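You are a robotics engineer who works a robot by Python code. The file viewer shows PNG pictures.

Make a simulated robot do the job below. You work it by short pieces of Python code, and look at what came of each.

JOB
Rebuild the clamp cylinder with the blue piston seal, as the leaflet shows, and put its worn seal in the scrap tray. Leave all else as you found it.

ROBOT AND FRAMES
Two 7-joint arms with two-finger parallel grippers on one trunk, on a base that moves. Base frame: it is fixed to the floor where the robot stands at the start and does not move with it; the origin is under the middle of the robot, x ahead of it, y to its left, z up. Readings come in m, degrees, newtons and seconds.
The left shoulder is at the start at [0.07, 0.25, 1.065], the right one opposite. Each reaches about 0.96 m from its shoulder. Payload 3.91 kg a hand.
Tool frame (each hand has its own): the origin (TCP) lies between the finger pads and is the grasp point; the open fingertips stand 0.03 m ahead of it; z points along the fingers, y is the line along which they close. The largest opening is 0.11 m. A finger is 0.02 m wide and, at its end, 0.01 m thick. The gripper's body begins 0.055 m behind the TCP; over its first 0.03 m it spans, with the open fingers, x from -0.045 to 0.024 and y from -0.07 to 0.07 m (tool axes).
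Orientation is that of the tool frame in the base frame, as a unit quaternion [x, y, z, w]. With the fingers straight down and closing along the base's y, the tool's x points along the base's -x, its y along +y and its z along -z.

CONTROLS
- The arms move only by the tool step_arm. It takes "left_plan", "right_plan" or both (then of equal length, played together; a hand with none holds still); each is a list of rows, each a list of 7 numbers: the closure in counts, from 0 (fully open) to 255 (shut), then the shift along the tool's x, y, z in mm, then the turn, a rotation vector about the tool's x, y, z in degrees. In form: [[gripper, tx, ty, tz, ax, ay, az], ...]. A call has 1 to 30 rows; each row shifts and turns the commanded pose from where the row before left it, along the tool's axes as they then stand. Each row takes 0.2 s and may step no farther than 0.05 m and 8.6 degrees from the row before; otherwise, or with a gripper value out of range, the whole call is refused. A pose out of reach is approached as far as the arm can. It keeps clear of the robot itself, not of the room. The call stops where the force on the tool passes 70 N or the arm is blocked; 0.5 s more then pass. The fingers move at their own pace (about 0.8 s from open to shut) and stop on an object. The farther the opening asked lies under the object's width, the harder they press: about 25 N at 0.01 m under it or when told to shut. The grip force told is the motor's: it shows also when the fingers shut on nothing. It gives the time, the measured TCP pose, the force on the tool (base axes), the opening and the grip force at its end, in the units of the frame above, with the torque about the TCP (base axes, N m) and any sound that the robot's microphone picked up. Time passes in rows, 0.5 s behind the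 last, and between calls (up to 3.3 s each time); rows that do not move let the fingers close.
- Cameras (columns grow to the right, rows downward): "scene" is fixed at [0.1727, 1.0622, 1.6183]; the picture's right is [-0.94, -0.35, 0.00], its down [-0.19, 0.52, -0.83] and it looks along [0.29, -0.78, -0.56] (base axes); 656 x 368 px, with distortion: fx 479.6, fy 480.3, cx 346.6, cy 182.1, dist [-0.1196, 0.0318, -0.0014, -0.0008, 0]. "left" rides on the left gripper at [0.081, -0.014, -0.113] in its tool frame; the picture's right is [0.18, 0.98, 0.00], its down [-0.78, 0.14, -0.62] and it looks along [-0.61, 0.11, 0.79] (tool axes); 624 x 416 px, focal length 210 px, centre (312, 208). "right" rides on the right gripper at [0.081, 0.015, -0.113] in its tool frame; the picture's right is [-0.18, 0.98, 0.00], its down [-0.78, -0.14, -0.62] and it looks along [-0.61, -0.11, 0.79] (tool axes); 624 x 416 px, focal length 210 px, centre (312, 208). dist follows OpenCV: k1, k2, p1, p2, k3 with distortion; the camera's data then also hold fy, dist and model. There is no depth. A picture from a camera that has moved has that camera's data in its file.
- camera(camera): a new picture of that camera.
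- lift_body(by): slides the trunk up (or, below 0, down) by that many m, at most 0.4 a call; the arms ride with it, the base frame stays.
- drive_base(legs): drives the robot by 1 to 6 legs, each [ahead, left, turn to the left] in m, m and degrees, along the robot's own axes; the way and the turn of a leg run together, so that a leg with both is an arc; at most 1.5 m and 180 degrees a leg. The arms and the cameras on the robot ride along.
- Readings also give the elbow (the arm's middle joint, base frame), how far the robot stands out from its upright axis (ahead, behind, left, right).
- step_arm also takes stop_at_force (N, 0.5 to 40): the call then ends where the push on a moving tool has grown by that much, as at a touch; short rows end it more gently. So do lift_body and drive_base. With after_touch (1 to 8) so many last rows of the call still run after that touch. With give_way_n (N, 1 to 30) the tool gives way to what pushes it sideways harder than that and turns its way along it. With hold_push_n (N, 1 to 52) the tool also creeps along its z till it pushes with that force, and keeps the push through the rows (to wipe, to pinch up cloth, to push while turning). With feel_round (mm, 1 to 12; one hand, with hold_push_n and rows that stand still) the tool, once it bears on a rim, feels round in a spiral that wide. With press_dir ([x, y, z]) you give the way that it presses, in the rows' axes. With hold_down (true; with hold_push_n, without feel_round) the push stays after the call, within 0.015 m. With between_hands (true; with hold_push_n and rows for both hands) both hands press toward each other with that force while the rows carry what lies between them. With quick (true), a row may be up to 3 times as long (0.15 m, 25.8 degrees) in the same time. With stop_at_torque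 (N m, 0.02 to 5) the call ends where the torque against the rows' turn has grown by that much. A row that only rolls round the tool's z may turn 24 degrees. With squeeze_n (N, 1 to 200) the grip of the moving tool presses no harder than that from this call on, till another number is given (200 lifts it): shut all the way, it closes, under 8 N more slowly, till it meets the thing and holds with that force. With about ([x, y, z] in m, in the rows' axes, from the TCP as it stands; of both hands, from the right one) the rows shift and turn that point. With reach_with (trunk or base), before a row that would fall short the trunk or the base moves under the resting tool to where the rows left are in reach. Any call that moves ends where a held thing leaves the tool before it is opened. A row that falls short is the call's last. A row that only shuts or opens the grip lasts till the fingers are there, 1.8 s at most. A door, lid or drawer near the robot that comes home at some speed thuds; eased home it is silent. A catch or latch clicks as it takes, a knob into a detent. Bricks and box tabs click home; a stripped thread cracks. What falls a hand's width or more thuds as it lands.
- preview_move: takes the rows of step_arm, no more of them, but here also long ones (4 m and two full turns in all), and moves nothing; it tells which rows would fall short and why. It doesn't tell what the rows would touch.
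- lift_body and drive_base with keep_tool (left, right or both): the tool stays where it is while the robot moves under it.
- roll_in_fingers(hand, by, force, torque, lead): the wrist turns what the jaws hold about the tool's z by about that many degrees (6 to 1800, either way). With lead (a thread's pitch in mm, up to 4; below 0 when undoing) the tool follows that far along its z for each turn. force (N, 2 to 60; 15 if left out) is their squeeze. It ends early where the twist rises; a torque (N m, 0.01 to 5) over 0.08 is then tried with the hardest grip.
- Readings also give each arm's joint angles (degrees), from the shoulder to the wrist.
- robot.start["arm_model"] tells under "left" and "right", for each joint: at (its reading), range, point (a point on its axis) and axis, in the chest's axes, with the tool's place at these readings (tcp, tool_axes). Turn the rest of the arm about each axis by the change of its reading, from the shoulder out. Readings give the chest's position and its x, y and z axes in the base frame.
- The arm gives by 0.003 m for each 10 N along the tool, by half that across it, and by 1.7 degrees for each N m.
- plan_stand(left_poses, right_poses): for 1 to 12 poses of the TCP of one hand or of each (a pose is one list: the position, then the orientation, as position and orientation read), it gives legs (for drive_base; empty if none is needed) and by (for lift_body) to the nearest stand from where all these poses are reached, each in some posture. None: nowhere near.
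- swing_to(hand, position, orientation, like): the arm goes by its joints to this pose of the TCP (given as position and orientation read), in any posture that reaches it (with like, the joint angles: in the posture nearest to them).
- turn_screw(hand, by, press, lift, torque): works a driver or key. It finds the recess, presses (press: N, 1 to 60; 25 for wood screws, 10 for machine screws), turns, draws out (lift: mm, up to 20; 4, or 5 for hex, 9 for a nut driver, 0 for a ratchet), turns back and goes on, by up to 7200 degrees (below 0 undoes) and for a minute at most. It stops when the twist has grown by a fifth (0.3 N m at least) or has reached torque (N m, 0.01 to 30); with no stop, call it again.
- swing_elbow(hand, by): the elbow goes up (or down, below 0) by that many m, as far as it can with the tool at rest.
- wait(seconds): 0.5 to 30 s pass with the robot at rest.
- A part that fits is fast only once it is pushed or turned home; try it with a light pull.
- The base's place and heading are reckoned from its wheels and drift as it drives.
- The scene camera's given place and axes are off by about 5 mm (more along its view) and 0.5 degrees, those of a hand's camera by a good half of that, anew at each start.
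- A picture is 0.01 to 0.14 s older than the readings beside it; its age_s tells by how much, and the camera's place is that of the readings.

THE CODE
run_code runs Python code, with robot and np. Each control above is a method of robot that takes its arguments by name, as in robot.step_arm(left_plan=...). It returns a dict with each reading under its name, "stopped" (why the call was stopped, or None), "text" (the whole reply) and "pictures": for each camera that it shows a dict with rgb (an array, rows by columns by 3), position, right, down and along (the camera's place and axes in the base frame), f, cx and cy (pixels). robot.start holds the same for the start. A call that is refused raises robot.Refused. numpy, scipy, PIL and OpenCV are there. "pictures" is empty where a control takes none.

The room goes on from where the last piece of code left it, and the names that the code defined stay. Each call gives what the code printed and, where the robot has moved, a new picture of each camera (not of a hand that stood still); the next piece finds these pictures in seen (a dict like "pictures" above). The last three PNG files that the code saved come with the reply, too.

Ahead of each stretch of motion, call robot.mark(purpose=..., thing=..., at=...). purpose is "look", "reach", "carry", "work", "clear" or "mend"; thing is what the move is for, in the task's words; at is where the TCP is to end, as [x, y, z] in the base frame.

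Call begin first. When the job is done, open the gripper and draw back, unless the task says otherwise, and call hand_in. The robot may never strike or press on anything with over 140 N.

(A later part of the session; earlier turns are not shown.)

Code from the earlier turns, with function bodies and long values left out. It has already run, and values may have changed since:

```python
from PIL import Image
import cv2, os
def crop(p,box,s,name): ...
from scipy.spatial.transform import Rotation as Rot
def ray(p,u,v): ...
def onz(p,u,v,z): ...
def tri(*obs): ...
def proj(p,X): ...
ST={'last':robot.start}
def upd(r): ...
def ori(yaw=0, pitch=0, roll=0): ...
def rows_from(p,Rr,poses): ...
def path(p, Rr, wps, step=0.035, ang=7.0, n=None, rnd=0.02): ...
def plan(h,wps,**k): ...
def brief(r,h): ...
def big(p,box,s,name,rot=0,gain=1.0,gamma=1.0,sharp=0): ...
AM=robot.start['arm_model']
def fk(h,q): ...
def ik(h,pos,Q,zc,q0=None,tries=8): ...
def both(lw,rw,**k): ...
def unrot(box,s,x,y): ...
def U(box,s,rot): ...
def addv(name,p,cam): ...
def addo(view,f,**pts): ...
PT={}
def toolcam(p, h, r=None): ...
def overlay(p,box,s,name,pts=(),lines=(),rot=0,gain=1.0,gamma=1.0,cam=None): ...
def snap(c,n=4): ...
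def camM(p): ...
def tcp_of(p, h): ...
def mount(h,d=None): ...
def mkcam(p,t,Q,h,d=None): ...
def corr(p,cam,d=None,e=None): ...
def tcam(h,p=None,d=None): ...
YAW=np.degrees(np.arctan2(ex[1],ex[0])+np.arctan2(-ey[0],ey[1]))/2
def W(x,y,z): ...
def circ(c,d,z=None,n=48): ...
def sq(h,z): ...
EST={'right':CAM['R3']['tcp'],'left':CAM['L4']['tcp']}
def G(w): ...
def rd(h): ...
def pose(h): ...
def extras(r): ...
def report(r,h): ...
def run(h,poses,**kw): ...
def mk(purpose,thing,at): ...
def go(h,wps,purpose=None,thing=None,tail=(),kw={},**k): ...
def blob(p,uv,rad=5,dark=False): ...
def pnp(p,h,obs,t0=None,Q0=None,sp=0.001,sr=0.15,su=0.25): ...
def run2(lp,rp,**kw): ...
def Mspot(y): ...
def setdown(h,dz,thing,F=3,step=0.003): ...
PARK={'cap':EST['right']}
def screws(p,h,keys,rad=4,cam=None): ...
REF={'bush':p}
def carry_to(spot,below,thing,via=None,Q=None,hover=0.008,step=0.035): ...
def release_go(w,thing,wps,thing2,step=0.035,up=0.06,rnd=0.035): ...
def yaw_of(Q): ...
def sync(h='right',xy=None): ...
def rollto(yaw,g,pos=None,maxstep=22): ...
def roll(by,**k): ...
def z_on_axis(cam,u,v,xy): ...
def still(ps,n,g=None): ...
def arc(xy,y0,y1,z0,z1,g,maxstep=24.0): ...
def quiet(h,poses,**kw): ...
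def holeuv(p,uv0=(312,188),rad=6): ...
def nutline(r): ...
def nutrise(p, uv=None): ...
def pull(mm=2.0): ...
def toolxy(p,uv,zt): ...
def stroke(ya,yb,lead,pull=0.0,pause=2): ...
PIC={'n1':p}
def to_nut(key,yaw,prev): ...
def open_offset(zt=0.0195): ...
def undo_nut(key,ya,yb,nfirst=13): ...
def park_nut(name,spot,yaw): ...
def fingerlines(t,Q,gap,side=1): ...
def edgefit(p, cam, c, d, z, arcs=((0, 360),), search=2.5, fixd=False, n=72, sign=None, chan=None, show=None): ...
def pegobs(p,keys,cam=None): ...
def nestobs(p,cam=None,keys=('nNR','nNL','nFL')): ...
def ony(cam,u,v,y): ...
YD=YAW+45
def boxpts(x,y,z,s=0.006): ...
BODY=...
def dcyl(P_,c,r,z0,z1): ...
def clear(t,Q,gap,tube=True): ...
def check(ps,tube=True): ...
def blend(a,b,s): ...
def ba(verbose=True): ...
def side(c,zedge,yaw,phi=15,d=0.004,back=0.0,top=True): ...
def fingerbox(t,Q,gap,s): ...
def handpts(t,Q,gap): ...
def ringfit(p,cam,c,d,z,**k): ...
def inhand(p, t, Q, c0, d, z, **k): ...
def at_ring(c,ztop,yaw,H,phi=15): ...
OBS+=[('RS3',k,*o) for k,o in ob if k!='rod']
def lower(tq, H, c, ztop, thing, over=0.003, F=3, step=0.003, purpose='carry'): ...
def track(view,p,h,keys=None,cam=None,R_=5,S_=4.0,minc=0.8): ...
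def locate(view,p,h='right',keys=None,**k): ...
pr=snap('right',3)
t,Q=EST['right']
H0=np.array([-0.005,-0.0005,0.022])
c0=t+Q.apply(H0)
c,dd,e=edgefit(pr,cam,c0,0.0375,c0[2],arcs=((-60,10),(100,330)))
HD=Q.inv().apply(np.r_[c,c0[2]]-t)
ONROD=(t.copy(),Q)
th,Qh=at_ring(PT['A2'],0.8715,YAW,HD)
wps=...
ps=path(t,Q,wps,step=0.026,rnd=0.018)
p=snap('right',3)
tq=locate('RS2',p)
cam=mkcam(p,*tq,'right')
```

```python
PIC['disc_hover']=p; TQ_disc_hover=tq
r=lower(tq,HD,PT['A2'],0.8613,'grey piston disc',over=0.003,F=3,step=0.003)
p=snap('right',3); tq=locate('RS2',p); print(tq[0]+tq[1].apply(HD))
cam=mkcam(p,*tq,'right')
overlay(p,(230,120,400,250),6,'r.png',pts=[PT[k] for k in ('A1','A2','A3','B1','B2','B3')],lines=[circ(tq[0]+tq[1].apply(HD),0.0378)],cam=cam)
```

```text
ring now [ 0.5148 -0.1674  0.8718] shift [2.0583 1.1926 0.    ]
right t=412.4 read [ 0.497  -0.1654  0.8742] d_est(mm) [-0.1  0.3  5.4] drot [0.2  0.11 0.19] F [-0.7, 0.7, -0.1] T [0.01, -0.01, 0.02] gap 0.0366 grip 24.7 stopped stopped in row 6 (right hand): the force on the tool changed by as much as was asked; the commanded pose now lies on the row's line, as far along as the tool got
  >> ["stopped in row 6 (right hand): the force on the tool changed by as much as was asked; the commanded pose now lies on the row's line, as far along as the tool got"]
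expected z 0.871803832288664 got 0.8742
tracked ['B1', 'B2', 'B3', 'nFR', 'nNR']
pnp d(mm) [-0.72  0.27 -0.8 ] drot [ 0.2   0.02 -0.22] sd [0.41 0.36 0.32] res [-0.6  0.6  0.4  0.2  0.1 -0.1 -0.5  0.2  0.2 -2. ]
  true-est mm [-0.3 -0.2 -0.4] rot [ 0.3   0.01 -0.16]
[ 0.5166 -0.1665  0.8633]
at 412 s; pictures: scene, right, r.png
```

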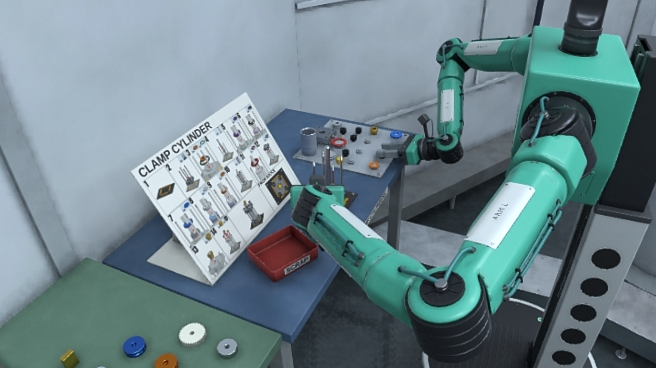

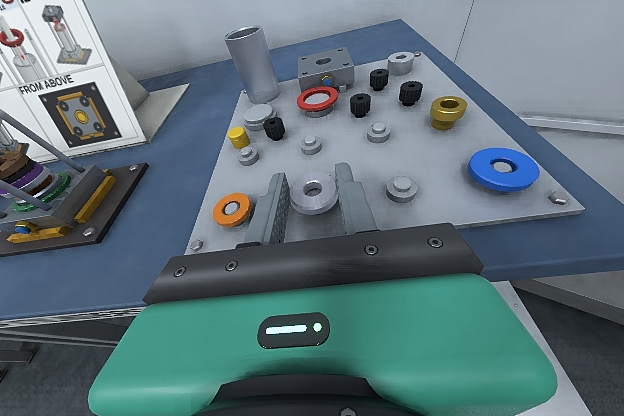

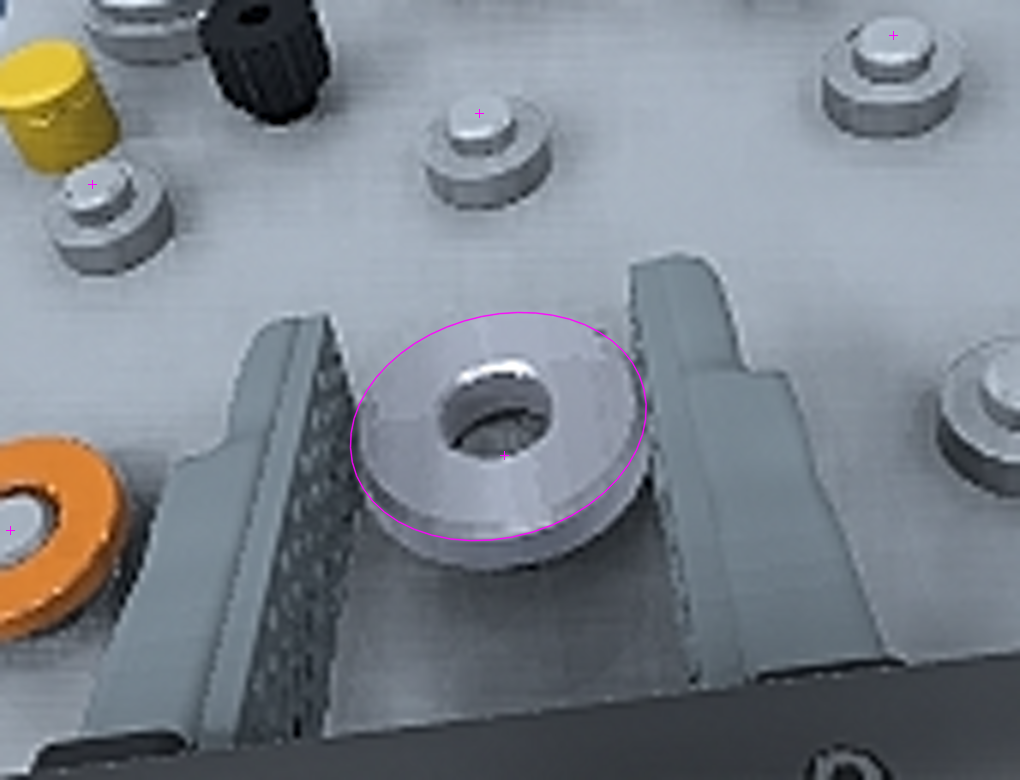

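```python
r=setdown('right',0.004,'grey piston disc',F=4,step=0.002)
p=snap('right',3); tq=locate('RS2',p); print(tq[0]+tq[1].apply(HD))
cam=mkcam(p,*tq,'right')
overlay(p,(230,120,400,250),6,'r.png',pts=[PT[k] for k in ('A1','A2','A3','B1','B2','B3')],lines=[circ(tq[0]+tq[1].apply(HD),0.0378)],cam=cam)
```

```text
right t=414.1 read [ 0.4971 -0.1649  0.8718] d_est(mm) [-0.   0.8  1.6] drot [0.2  0.11 0.19] F [-0.7, 2.4, -0.6] T [0.03, 0.06, 0.01] gap 0.0366 grip 25.2 stopped stopped in row 4 (right hand): the force on the tool changed by as much as was asked; the commanded pose now lies on the row's line, as far along as the tool got
  >> ["stopped in row 4 (right hand): the force on the tool changed by as much as was asked; the commanded pose now lies on the row's line, as far along as the tool got"]
tracked ['B1', 'B2', 'B3', 'nFR', 'nNR']
pnp d(mm) [-0.72  0.17 -0.95] drot [ 0.12 -0.03 -0.19] sd [0.41 0.34 0.32] res [-0.7  0.3  0.3  0.3  0.2 -0.1 -1.   0.2  0.3 -2.4]
  true-est mm [-0.3  0.1 -0.7] rot [ 0.25 -0.02 -0.14]
[ 0.5165 -0.1662  0.8606]
at 414 s; pictures: scene, r.png
```

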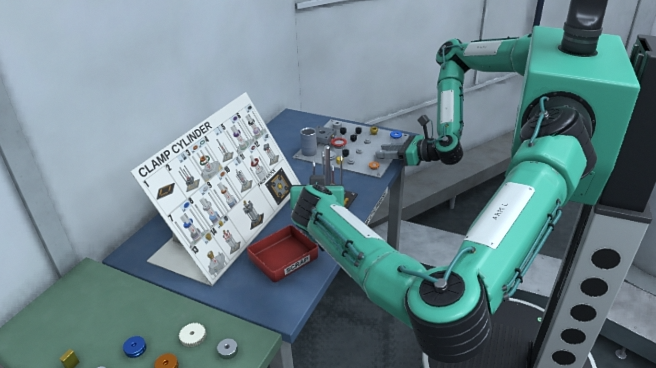

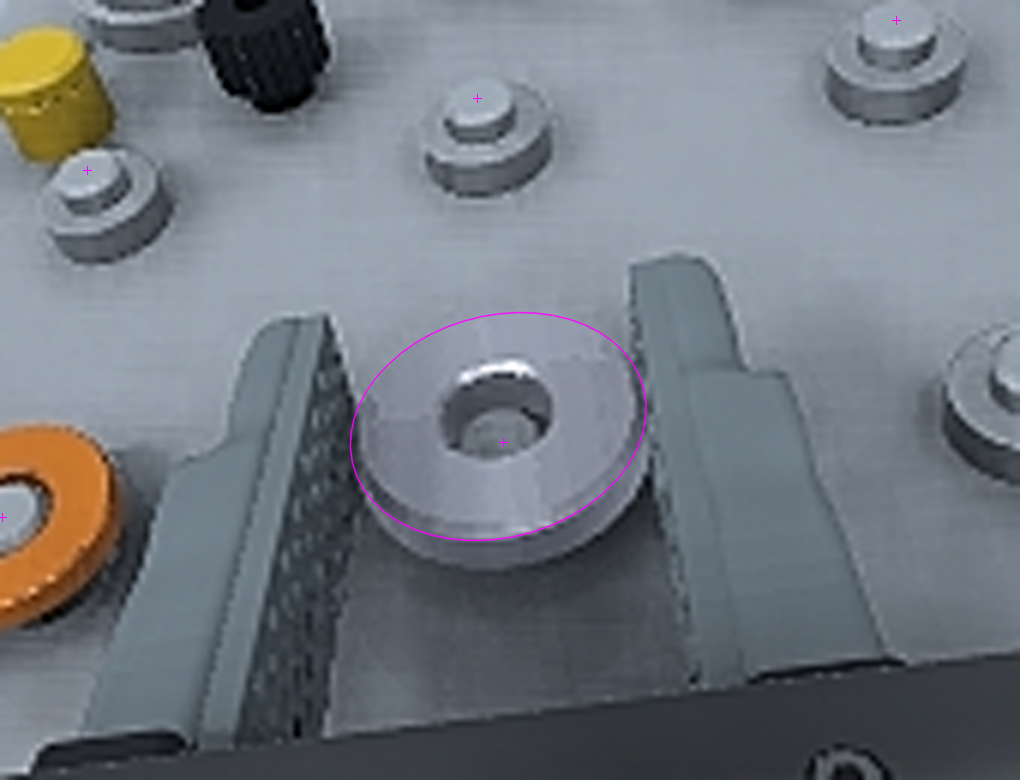

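```python
PARK['disc']=(tq[0].copy(),EST['right'][1]); PIC['disc']=p; TQ_disc=tq
EST['right']=(tq[0].copy(),EST['right'][1])
for zt in (0.859,0.8605,0.862):
    print(zt,edgefit(p,cam,PT['A4'],0.039,zt,arcs=((-70,110),),chan=(-1,0,1)), edgefit(p,cam,PT['A4'],0.039,zt,arcs=((0,360),)))
overlay(p,(455,135,555,205),10,'r.png',pts=[PT['A4']],lines=[circ(PT['A4'],0.039,0.8605),circ(PT['A4'],0.039,0.853)],cam=cam)
big(p,(455,135,555,205),10,'r2.png')
pl=snap('left',4); big(pl,(260,40,370,150),9,'l.png',rot=180,gamma=0.7,sharp=0.7)
```

```text
0.859 (array([ 0.5072, -0.3006]), np.float64(0.03974751255463708), 0.11324459166309143) (array([ 0.5077, -0.3004]), np.float64(0.038994758928634805), 0.09094863429150521)
0.8605 (array([ 0.506, -0.299]), np.float64(0.039270220340673366), 0.0996870637576905) (array([ 0.5073, -0.3002]), np.float64(0.037924339525595964), 0.6624117102908442)
0.862 (array([ 0.5112, -0.3006]), np.float64(0.03698383011395457), 0.7109467383409767) (array([ 0.5073, -0.3003]), np.float64(0.039749854630377446), 0.468663667390002)
at 414 s; pictures: r.png, r2.png, l.png
```

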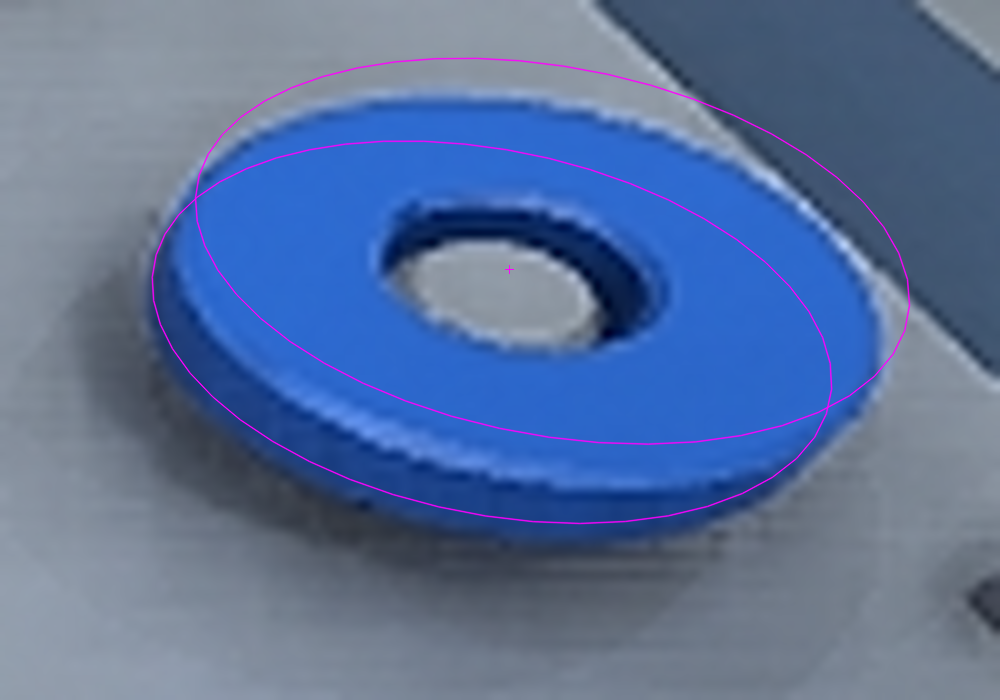

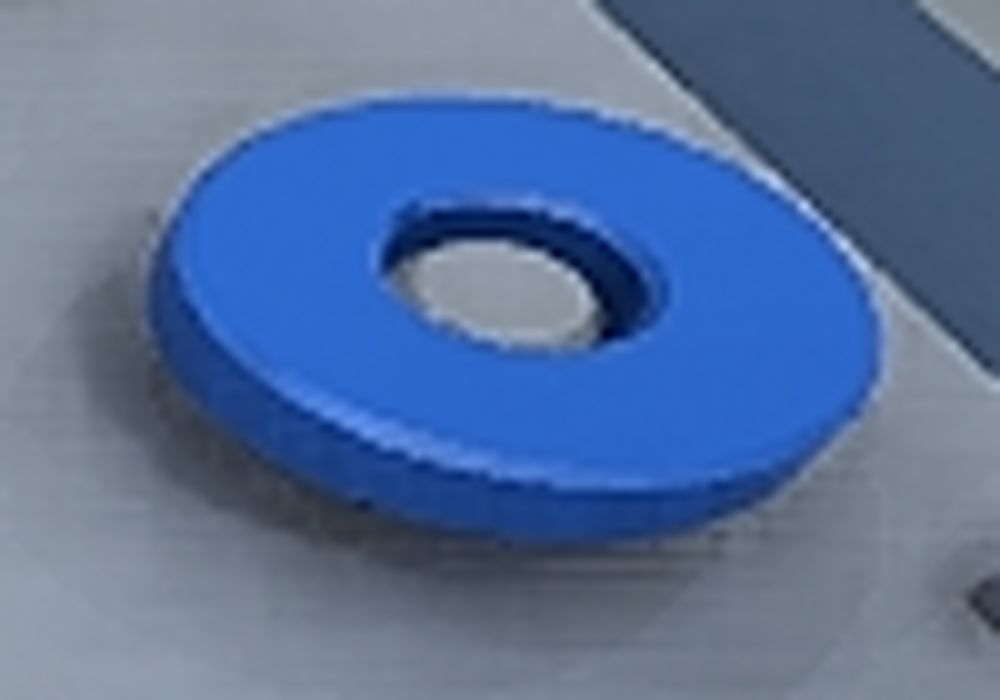

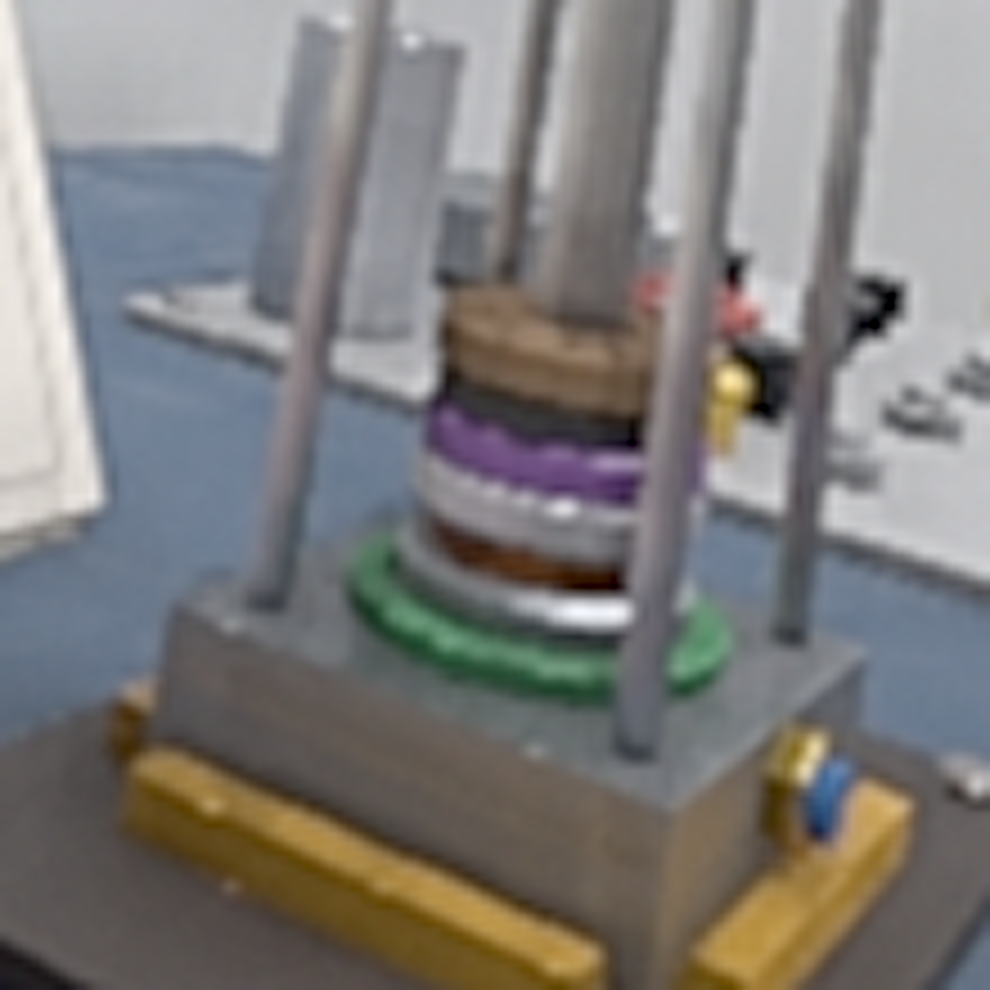

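```python
CBLUE=np.array([0.5077,-0.3004,0.859])
t,Q=EST['right']
tb,Qb=side(CBLUE,0.8527,YAW); print(tb)
mk('clear','grey piston disc',t+[0,0,0.03]); run('right',[(G(0.052),t,Q)])
r=go('right',[(G(0.052),t+[-0.002,0,0.042],Q),(G(0.052),tb+[-0.002,0.01,0.045],Qb),(G(0.052),tb+[0,0,0.018],Qb)],'reach','blue piston seal',step=0.03,rnd=0.025)
p=snap('right',3); PIC['blue_hover']=p
big(p,(230,120,400,250),6,'r.png')
```

```text
[ 0.4874 -0.2993  0.8685]
right t=414.8 read [ 0.4976 -0.1672  0.8718] d_est(mm) [ 0.8 -1.6  0.7] drot [ 0.1  -0.12  0.11] F [0.0, -0.3, 0.2] T [0.0, -0.01, -0.02] gap 0.0515 grip 0.0 stopped None
right t=416.9 read [ 0.4887 -0.2983  0.8864] d_est(mm) [ 1.3  1.  -0.1] drot [ 0.19 -0.21  0.18] F [0.4, 0.0, -0.9] T [0.01, 0.0, -0.01] gap 0.0515 grip 0.1 stopped None
at 417 s; pictures: scene, right, r.png
```

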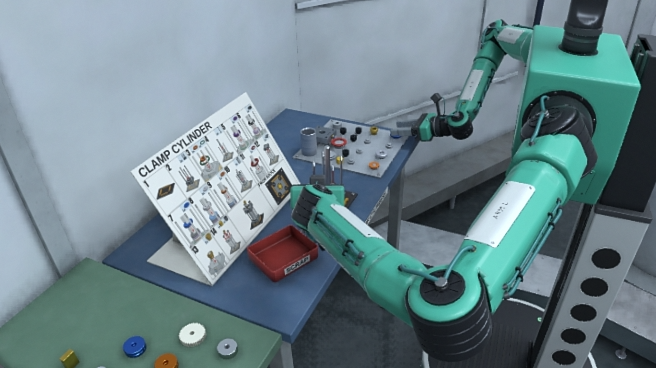

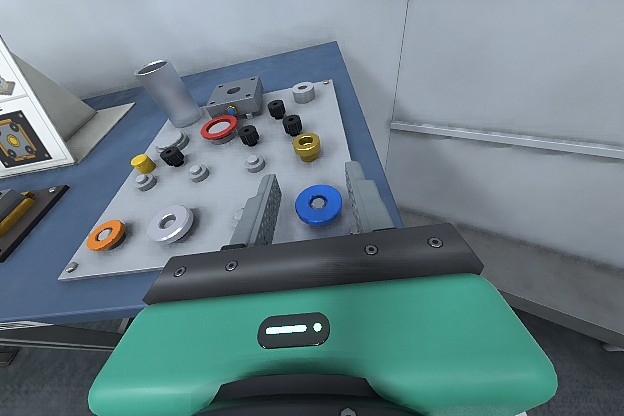

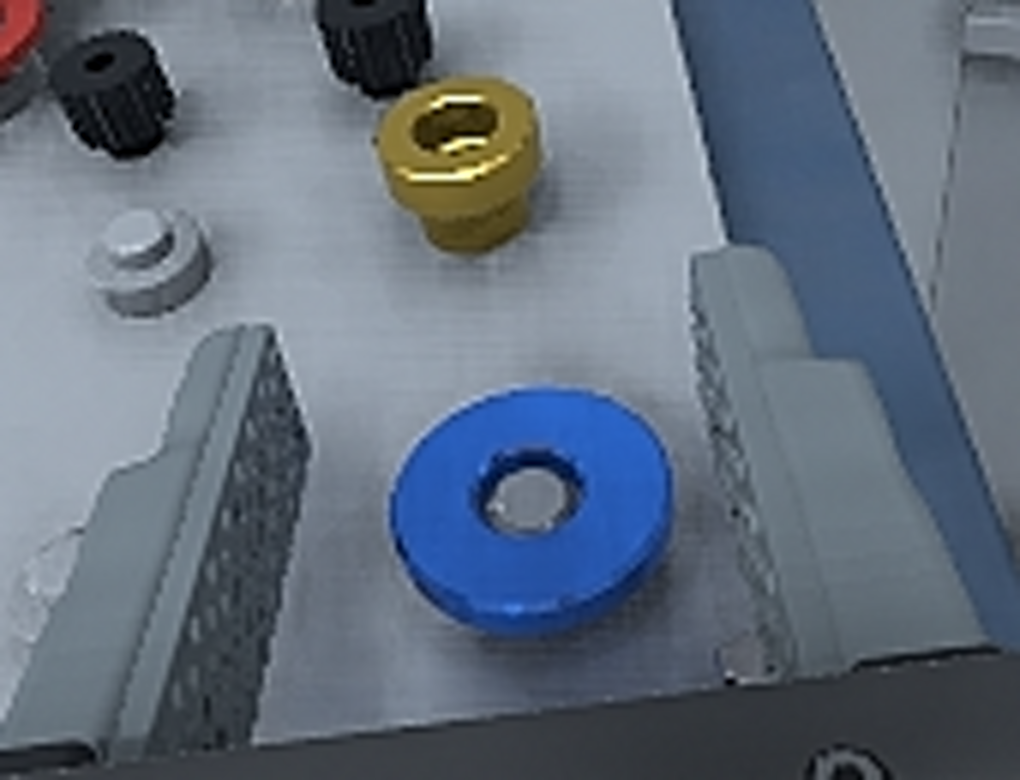

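```python
ps_=snap('scene',4)
big(ps_,(240,215,330,295),10,'s.png'); big(REF['disc_onrod'],(190,135,280,230),10,'r.png')
print(ST['last']['left_position'],ST['last'].get('left joints'),{k:v for k,v in ST['last'].items() if 'left' in k and k!='pictures'})
print(AM['left']['range'])
print([o for o in OBS if o[0] in('LS','L5','L4')])
```

```text
[0.5442, 0.2425, 0.9852] None {'left_position': [0.5442, 0.2425, 0.9852], 'left_orientation': [0.479, 0.691, -0.308, 0.445], 'left_ft_force': [-0.6, 0.0, 0.5], 'left_ft_torque': [-0.02, -0.04, 0.01], 'left_finger_gap': 0.0443, 'left_grip_force': 0.1, 'left_joint angles': [56.9, 72.5, -72.2, 113.1, 132.9, -31.9, -66.1], 'left_elbow': [0.1912, 0.6259, 1.1299], 'trunk travel left (down, up)': [-0.633, 0.307], "left joints allow a turn about the tool's z of": [120.0, -260.0], 'left_mean force': [0.1, 0.0, 0.16]}
[[-66.0, 170.0], [-23.0, 147.0], [-147.0, 147.0], [2.0, 144.0], [-164.0, 164.0], [-115.0, 115.0], [-172.0, 172.0]]
[('L4', 'nFL', 367.8, 49.0), ('L4', 'nNL', 293.0, 18.400000000000006), ('L4', 'nNR', 275.8, 69.0), ('L4', 'bNL', 253.0, 89.19999999999999), ('L4', 'cNL', 248.0, 84.80000000000001), ('L4', 'bFL', 366.2, 120.6), ('L4', 'cap', 296.4, 188.2), ('L4', 'A4', 257.8, 120.4), ('L5', 'tFL', 331.6666666666667, 155.55555555555554), ('L5', 'tFR', 326.0, 155.77777777777777), ('L5', 'tNL', 290.77777777777777, 150.33333333333334), ('L5', 'nFL', np.float64(380.74364749684474), np.float64(12.707783829612893)), ('L5', 'nNR', np.float64(290.8140174437893), np.float64(52.156160019323835)), ('LS', 'tFL', 331.55555555555554, 155.88888888888889), ('LS', 'tFR', 326.3333333333333, 156.33333333333334), ('LS', 'jNL', 305.0, 39.22222222222223), ('LS', 'kNL', 297.0, 33.0), ('LS', 'nNR', 291.6666666666667, 52.22222222222223), ('LS', 'cNL', 271.8125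, 73.47916666666667), ('LS', 'bNL', 278.3541666666667, 77.64583333333333), ('LS', 'nFL', np.float64(380.9633610163896), np.float64(12.261064968287261))]
at 417 s; pictures: s.png, r.png
```

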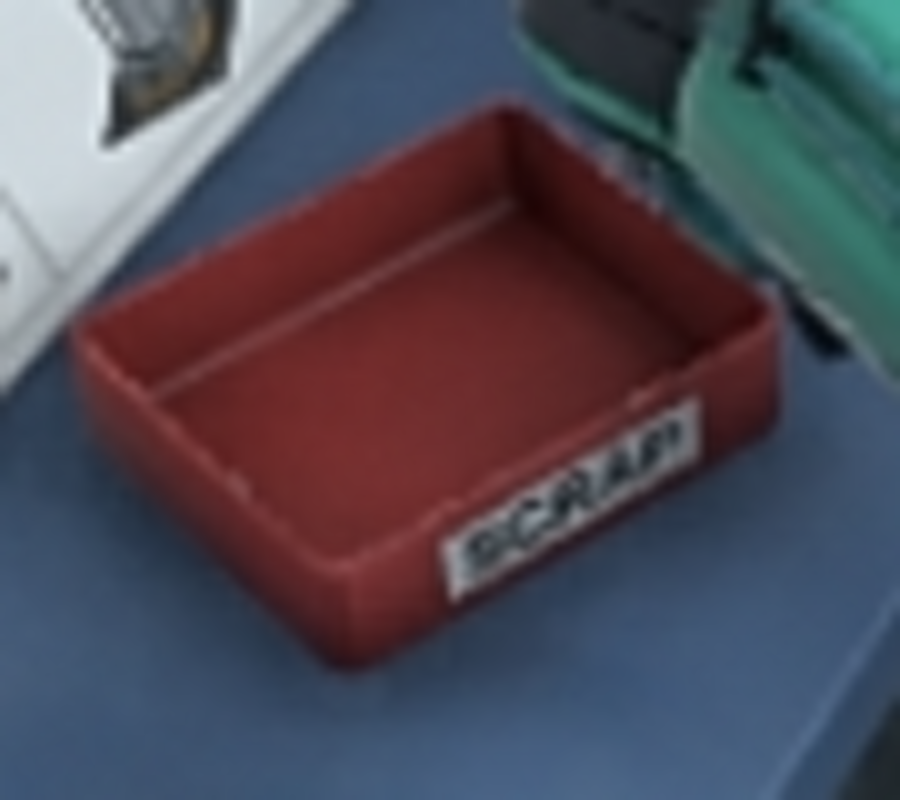

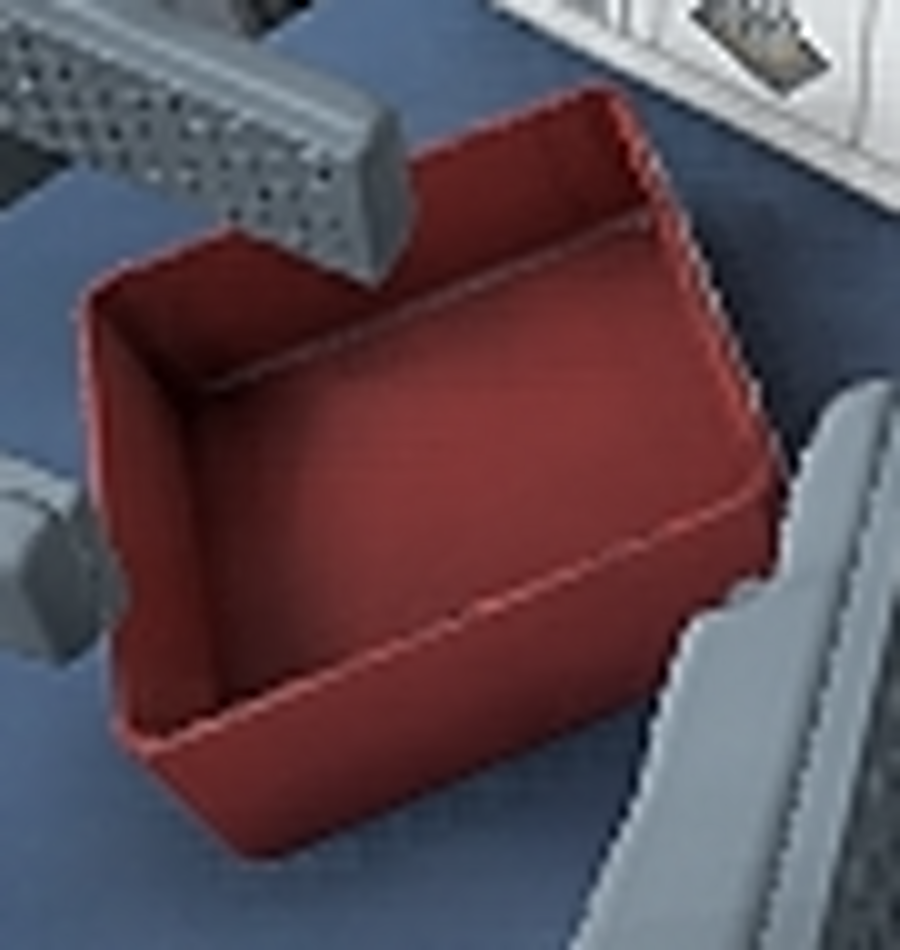

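```python
us=U((240,215,330,295),10,0); ur=U((190,135,280,230),10,0)
cS=corr(ps_,'scene'); cR=mkcam(REF['disc_onrod'],*ONROD,'right')
TR={}
for k,a,b in (('FL',(70,325),(615,80)),('FR',(505,95),(785,480)),('NR',(785,305),(120,755)),('NL',(335,575),(80,295))):
    TR[k],e=tri((cS,*us(*a)),(cR,*ur(*b))); print(k,TR[k],e)
TC=np.mean(list(TR.values()),0); print(TC)
YL=YAW-45; CS=np.array([0.5817,0.1092])
for phi in (15,20,25,30):
    tl,Ql=side(CS,0.8985,YL,phi=phi,top=False)
    print(phi,tl,'cam',tl+Ql.apply(mount('left')[0]),'ik',ik('left',tl,Ql,0.997 if False else ST['last']['chest']['position'][2] if isinstance(ST['last'].get('chest'),dict) else 1.0) is not None)
print([ (k,v) for k,v in ST['last'].items() if 'chest' in k or 'trunk' in k])
print(BODY.min(0),BODY.max(0),len(BODY))
```

```text
FL [0.6787 0.3696 0.874 ] [0.0003, 0.0003]
FR [0.6212 0.2583 0.8738] [0.0002, 0.0002]
NR [0.5251 0.3077 0.8763] [0.0006, 0.0006]
NL [0.5833 0.4201 0.8738] [0.0007, 0.0007]
[0.6021 0.3389 0.8745]
15 [0.5681 0.1243 0.9143] cam [0.4665 0.2136 0.8648] ik True
20 [0.5691 0.1232 0.916 ] cam [0.465  0.2153 0.8784] ik True
25 [0.5702 0.122  0.9176] cam [0.4642 0.2162 0.8922] ik True
30 [0.5713 0.1207 0.919 ] cam [0.4642 0.2162 0.906 ] ik True
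[('trunk travel left (down, up)', [-0.633, 0.307]), ('chest position', [0.0023, 0.0008, 1.1994]), ('chest axes', [[1.0, 0.0, -0.0028], [0.0, 1.0, -0.0002], [0.0028, 0.0002, 1.0]])]
[-0.05  -0.106 -0.25 ] [ 0.108  0.106 -0.055] 1692
at 417 s; pictures: none, as the robot has not moved
```

```python
pl=snap('left',4); t0,Q0=tcp_of(pl,'left'); print(t0,(Q0*EST['left'][1].inv()).as_rotvec(degrees=True))
cam=mkcam(pl,t0,Q0,'left')
obs=screws(pl,'left',['nNL','nFL','nNR'],4,cam); print(obs)
tq=pnp(pl,'left',obs,t0,Q0); print(tq[0])
cam=mkcam(pl,*tq,'left')
tie=[np.array([np.r_[PT[k][:2],0.8688],PT[k]]) for k in ('tFL','tFR','tNL','tNR')]
overlay(pl,(240,0,400,210),5,'l.png',pts=[PT[k] for k in ('nNL','nFL','nNR','tFL','tFR','tNL','tNR','rod')],lines=[circ(CS,0.039,0.907),circ(CS,0.039,0.8995)]+tie,cam=cam,rot=180,gamma=0.7)
```

```text
[0.5444 0.2431 0.9852] [-0.4389 -0.1681  0.5186]
[('nNL', (np.float64(296.70953966334105), np.float64(16.972573139546014))), ('nFL', (np.float64(376.86080600821964), np.float64(60.10287451868437))), ('nNR', (np.float64(261.118843459179), np.float64(63.42592222380635)))]
pnp d(mm) [ 2.28 -1.22 -0.72] drot [ 0.1   0.18 -0.2 ] sd [0.64 0.71 0.54] res [ 0.6  0.9 -0.2 -0.8 -0.4 -0.2]
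[0.5467 0.2419 0.9845]
at 417 s; pictures: l.png
```

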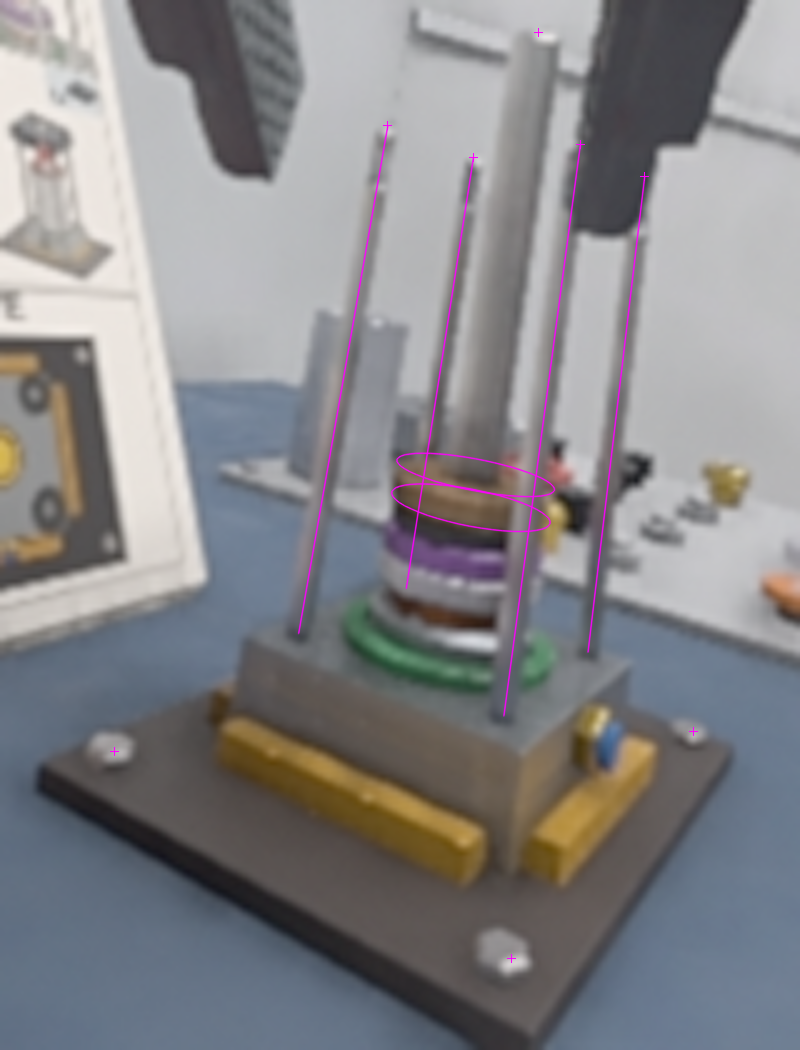

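```python
PHL=22
Ql0=EST['left'][1]; EST['left']=(np.array([0.5455,0.2425,0.9852]),Rot.concatenate([Q0,Ql0]).mean())
ta,Ql=side(CS,0.8990,YL,phi=PHL,top=False,back=0.062); tpre,_=side(CS,0.8990,YL,phi=PHL,top=False,back=0.025); tg,_=side(CS,0.8990,YL,phi=PHL,top=False)
print(ta,tpre,tg)
wps=[(G(0.044),ta+[0,0,0.008],Ql),(G(0.044),tpre,Ql)]
ps=path(*EST['left'],wps,step=0.02,rnd=0.02); check(ps,False)
for g,a,b in ps: print(a,'cam',a+b.apply(mount('left')[0]))
check([(G(0.044),tg,Ql)],False)
```

```text
[0.5281 0.1689 0.9172] [0.5528 0.1414 0.9172] [0.5695 0.1228 0.9172]
{'f_rod': (19, 7), 'f_tie': (12, 7), 'f_base': (30, 7), 'b_tie': (38, 7), 'b_table': (14, 7)}
[0.5436 0.2344 0.9786] cam [0.4748 0.3581 0.9519]
[0.5401 0.2198 0.9667] cam [0.4624 0.3378 0.9386]
[0.5367 0.2052 0.9548] cam [0.4505 0.3167 0.9253]
[0.5332 0.1905 0.9428] cam [0.439 0.295 0.912]
[0.5309 0.1758 0.9313] cam [0.4293 0.2727 0.8992]
[0.5356 0.1615 0.9234] cam [0.4307 0.2545 0.8907]
[0.5472 0.1476 0.919 ] cam [0.4422 0.2407 0.8862]
[0.5528 0.1414 0.9172] cam [0.4479 0.2344 0.8844]
{'f_rod': (15, 0), 'f_tie': (2, 0), 'f_base': (30, 0), 'b_tie': (14, 0), 'b_table': (14, 0)}
at 417 s; pictures: none, as the robot has not moved
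```

```python
mk('reach','worn seal',tg); r=run('left',ps)
pl=snap('left',4); t0,Q0=tcp_of(pl,'left'); print(t0,(Q0*EST['left'][1].inv()).as_rotvec(degrees=True))
cam=mkcam(pl,t0,Q0,'left')
overlay(pl,(220,60,400,260),5,'l.png',pts=[PT[k] for k in ('nNL','nFL','nNR','tFL','tFR','tNL','tNR','rod')],lines=[circ(CS,0.039,0.907),circ(CS,0.039,0.8995)]+tie,cam=cam,rot=180,gamma=0.7)
big(pl,(220,60,400,260),5,'l2.png',rot=180,gamma=0.7,sharp=0.7)
```

```text
left t=419.2 read [0.5521 0.1414 0.9175] d_est(mm) [-0.7  0.   0.3] drot [-0.29 -0.09  0.06] F [0.5, 0.5, -0.3] T [0.0, -0.03, 0.04] gap 0.0443 grip 0.1 stopped None
[0.5522 0.142  0.9171] [-0.2968 -0.088   0.0484]
at 419 s; pictures: scene, left, l.png, l2.png
```

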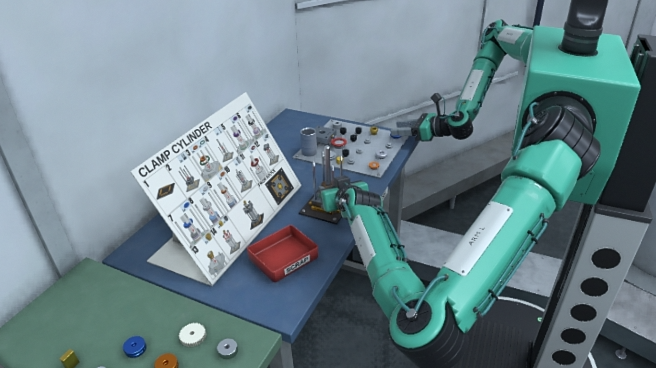

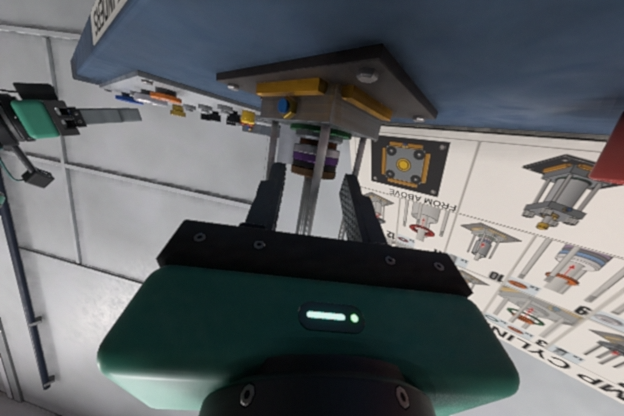

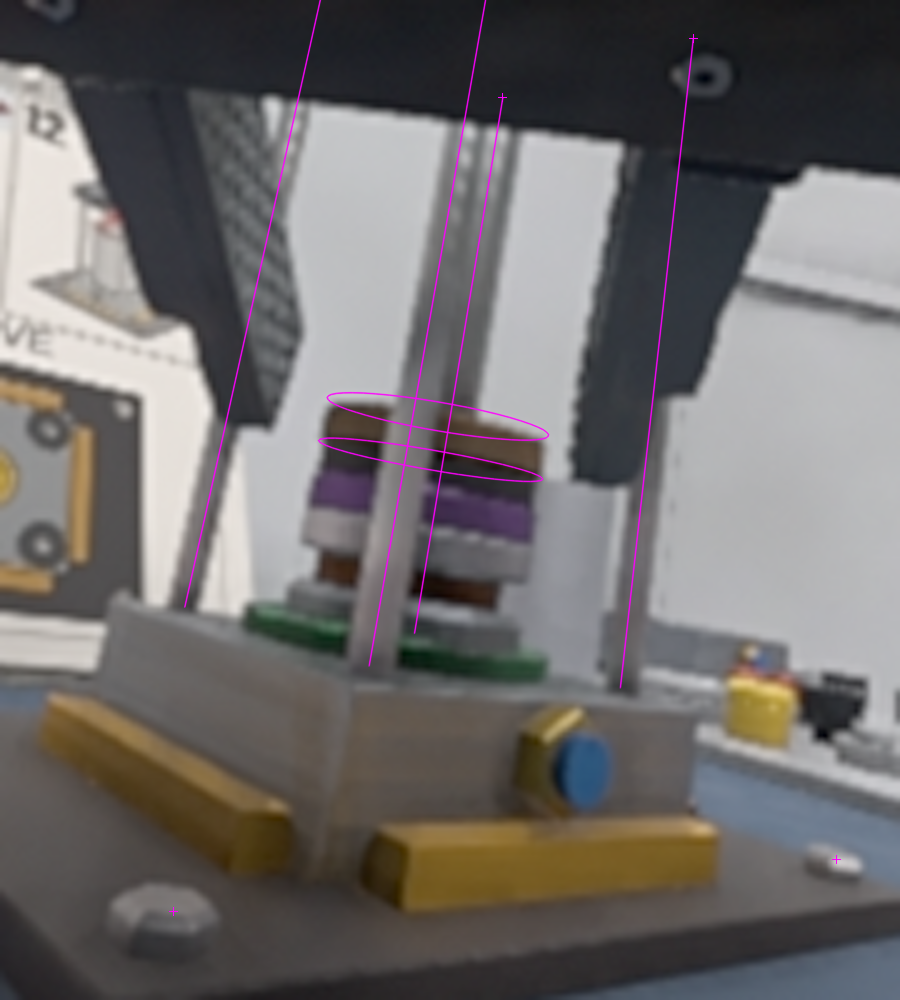

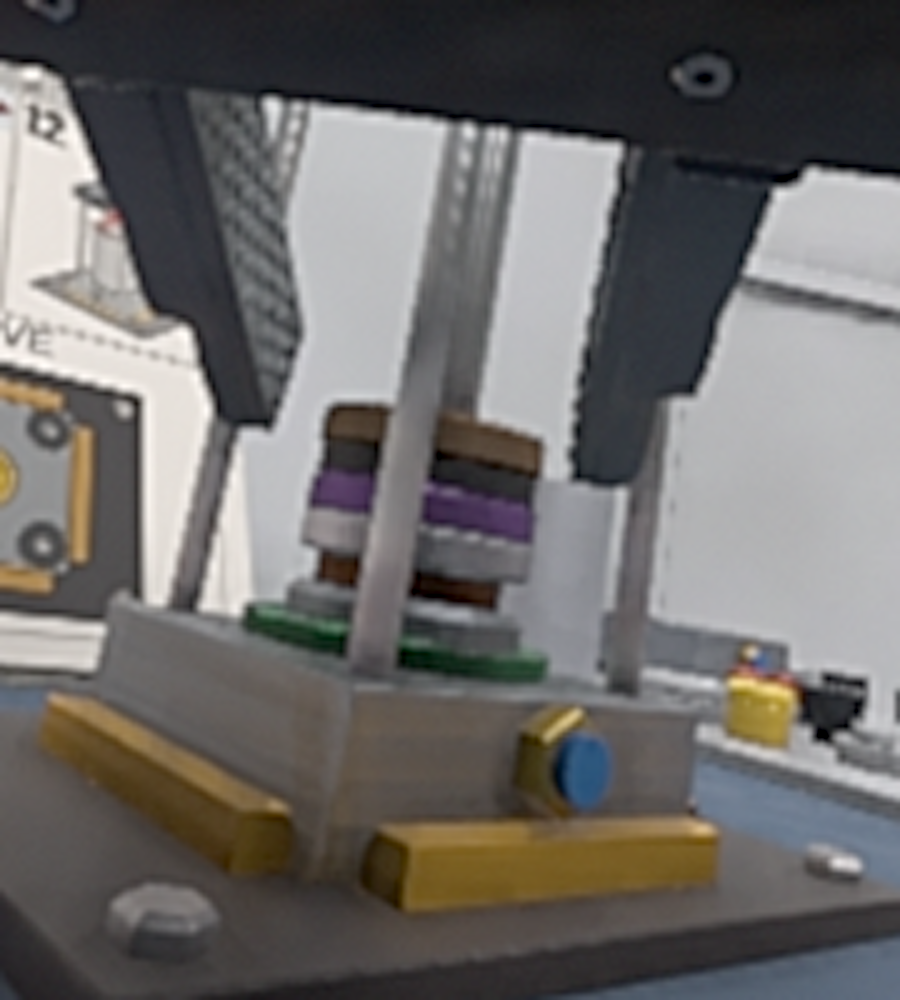

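```python
pl=snap('left',6)
big(pl,(280,125,350,190),14,'l2.png',rot=180,gamma=0.6,sharp=0.8)
# rectified view: vertical plane through the axis, facing the camera
dv=np.r_[CS-cam['position'][:2],0]; dv/=np.linalg.norm(dv); lat=np.array([dv[1],-dv[0],0])
S=14; aa=np.arange(-0.045,0.045,1e-3/S); zz=np.arange(0.925,0.865,-1e-3/S)
A,Z=np.meshgrid(aa,zz); X=np.r_[CS,0]+A[...,None]*lat+Z[...,None]*np.array([0,0,1.])
uv=proj(cam,X.reshape(-1,3)).reshape(A.shape+(2,)).astype(np.float32)
im=cv2.remap(pl['rgb'],uv[...,0],uv[...,1],cv2.INTER_CUBIC); im=(255*(im/255)**0.6).astype(np.uint8)
for z in np.arange(0.87,0.925,0.005):
    y=int((0.925-z)*1e3*S); cv2.line(im,(250,y),(330,y),(255,0,255),1); cv2.line(im,(930,y),(1010,y),(255,0,255),1); cv2.putText(im,'%.3f'%z,(180,y+5),0,0.6,(255,0,255),1)
for a in (-20,-19,-18,18,19,20):
    x=int((45+a)*S); cv2.line(im,(x,200),(x,270),(255,0,255),1)
Image.fromarray(im).save('l.png')
```

```text
at 419 s; pictures: l2.png, l.png
```

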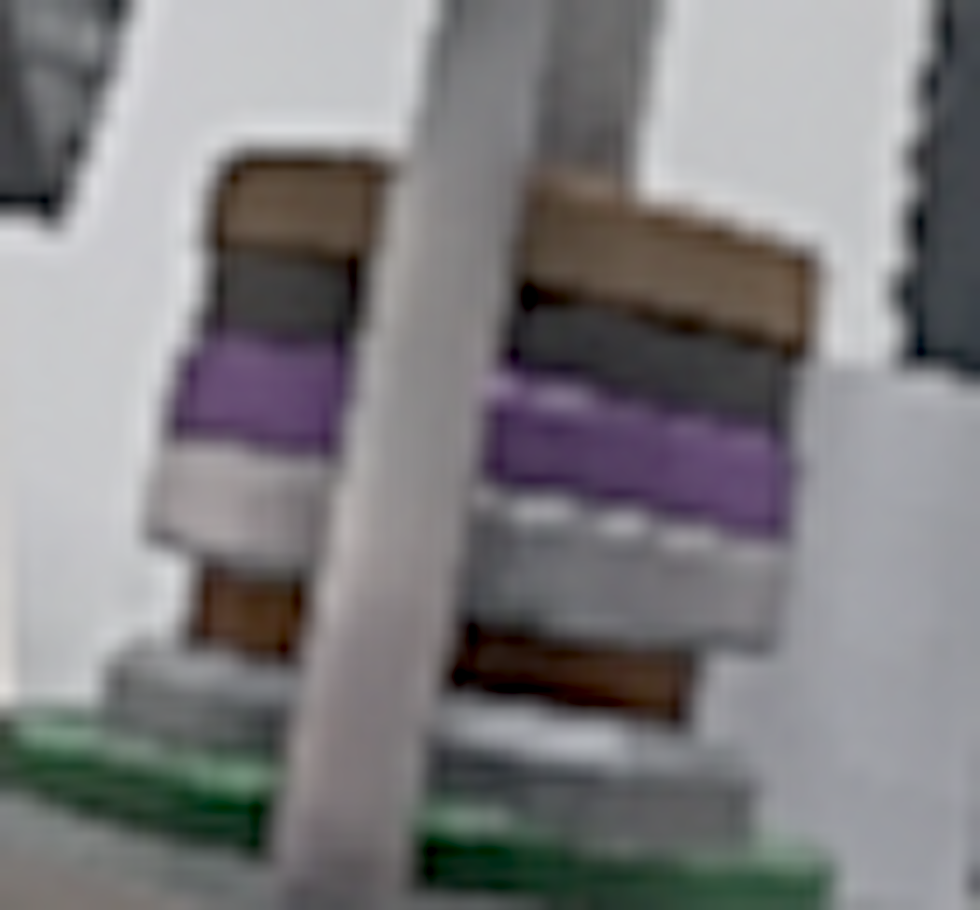

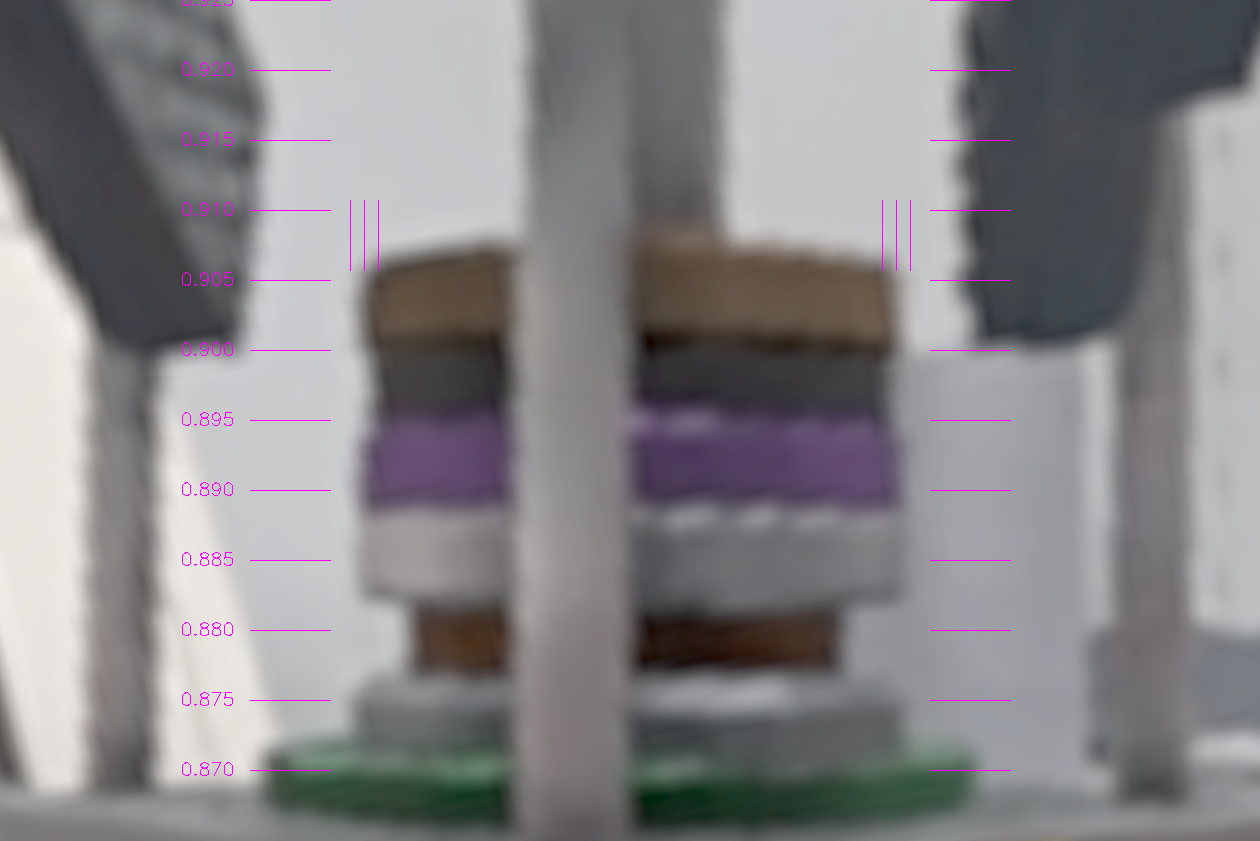

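```python
EST['left']=(t0.copy(),Ql)
tg,_=side(CS,0.9008,YL,phi=PHL,top=False); print(tg)
mk('reach','worn seal',tg)
r=go('left',[(G(0.044),tg,Ql)],step=0.008,kw=dict(stop_at_force=5))
pl=snap('left',4); t0,Q0=tcp_of(pl,'left'); print(t0,(Q0*EST['left'][1].inv()).as_rotvec(degrees=True))
cam=mkcam(pl,t0,Q0,'left')
def rect(p,cam,name,c=CS,z1=0.925,z0=0.865,S=14,w=0.045,gamma=0.6):
    dv=np.r_[c[:2]-cam['position'][:2],0]; dv/=np.linalg.norm(dv); lat=np.array([dv[1],-dv[0],0])
    aa=np.arange(-w,w,1e-3/S); zz=np.arange(z1,z0,-1e-3/S)
    A,Z=np.meshgrid(aa,zz); X=np.r_[c[:2],0]+A[...,None]*lat+Z[...,None]*np.array([0,0,1.])
    uv=proj(cam,X.reshape(-1,3)).reshape(A.shape+(2,)).astype(np.float32)
    im=cv2.remap(p['rgb'],uv[...,0],uv[...,1],cv2.INTER_CUBIC); im=(255*(im/255)**gamma).astype(np.uint8); Wd=im.shape[1]
    for z in np.arange(np.ceil(z0*200)/200,z1,0.005):
        y=int((z1-z)*1e3*S); cv2.line(im,(60,y),(110,y),(255,0,255),1); cv2.line(im,(Wd-60,y),(Wd,y),(255,0,255),1); cv2.putText(im,'%.3f'%z,(0,y+5),0,0.6,(255,0,255),1)
        cv2.line(im,(Wd//2-8,y),(Wd//2+8,y),(255,0,255),1)
    Image.fromarray(im).save(name)
rect(pl,cam,'l.png')
```

```text
[0.5695 0.1228 0.919 ]
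left t=421.3 read [0.5686 0.1238 0.9202] d_est(mm) [-0.9  1.   1.2] drot [-0.25  0.07 -0.07] F [-0.6, -0.5, 0.1] T [-0.02, 0.02, -0.02] gap 0.0438 grip 0.1 stopped None
[0.5691 0.1244 0.9197] [-0.2839  0.0367 -0.0504]
at 421 s; pictures: scene, left, l.png
```

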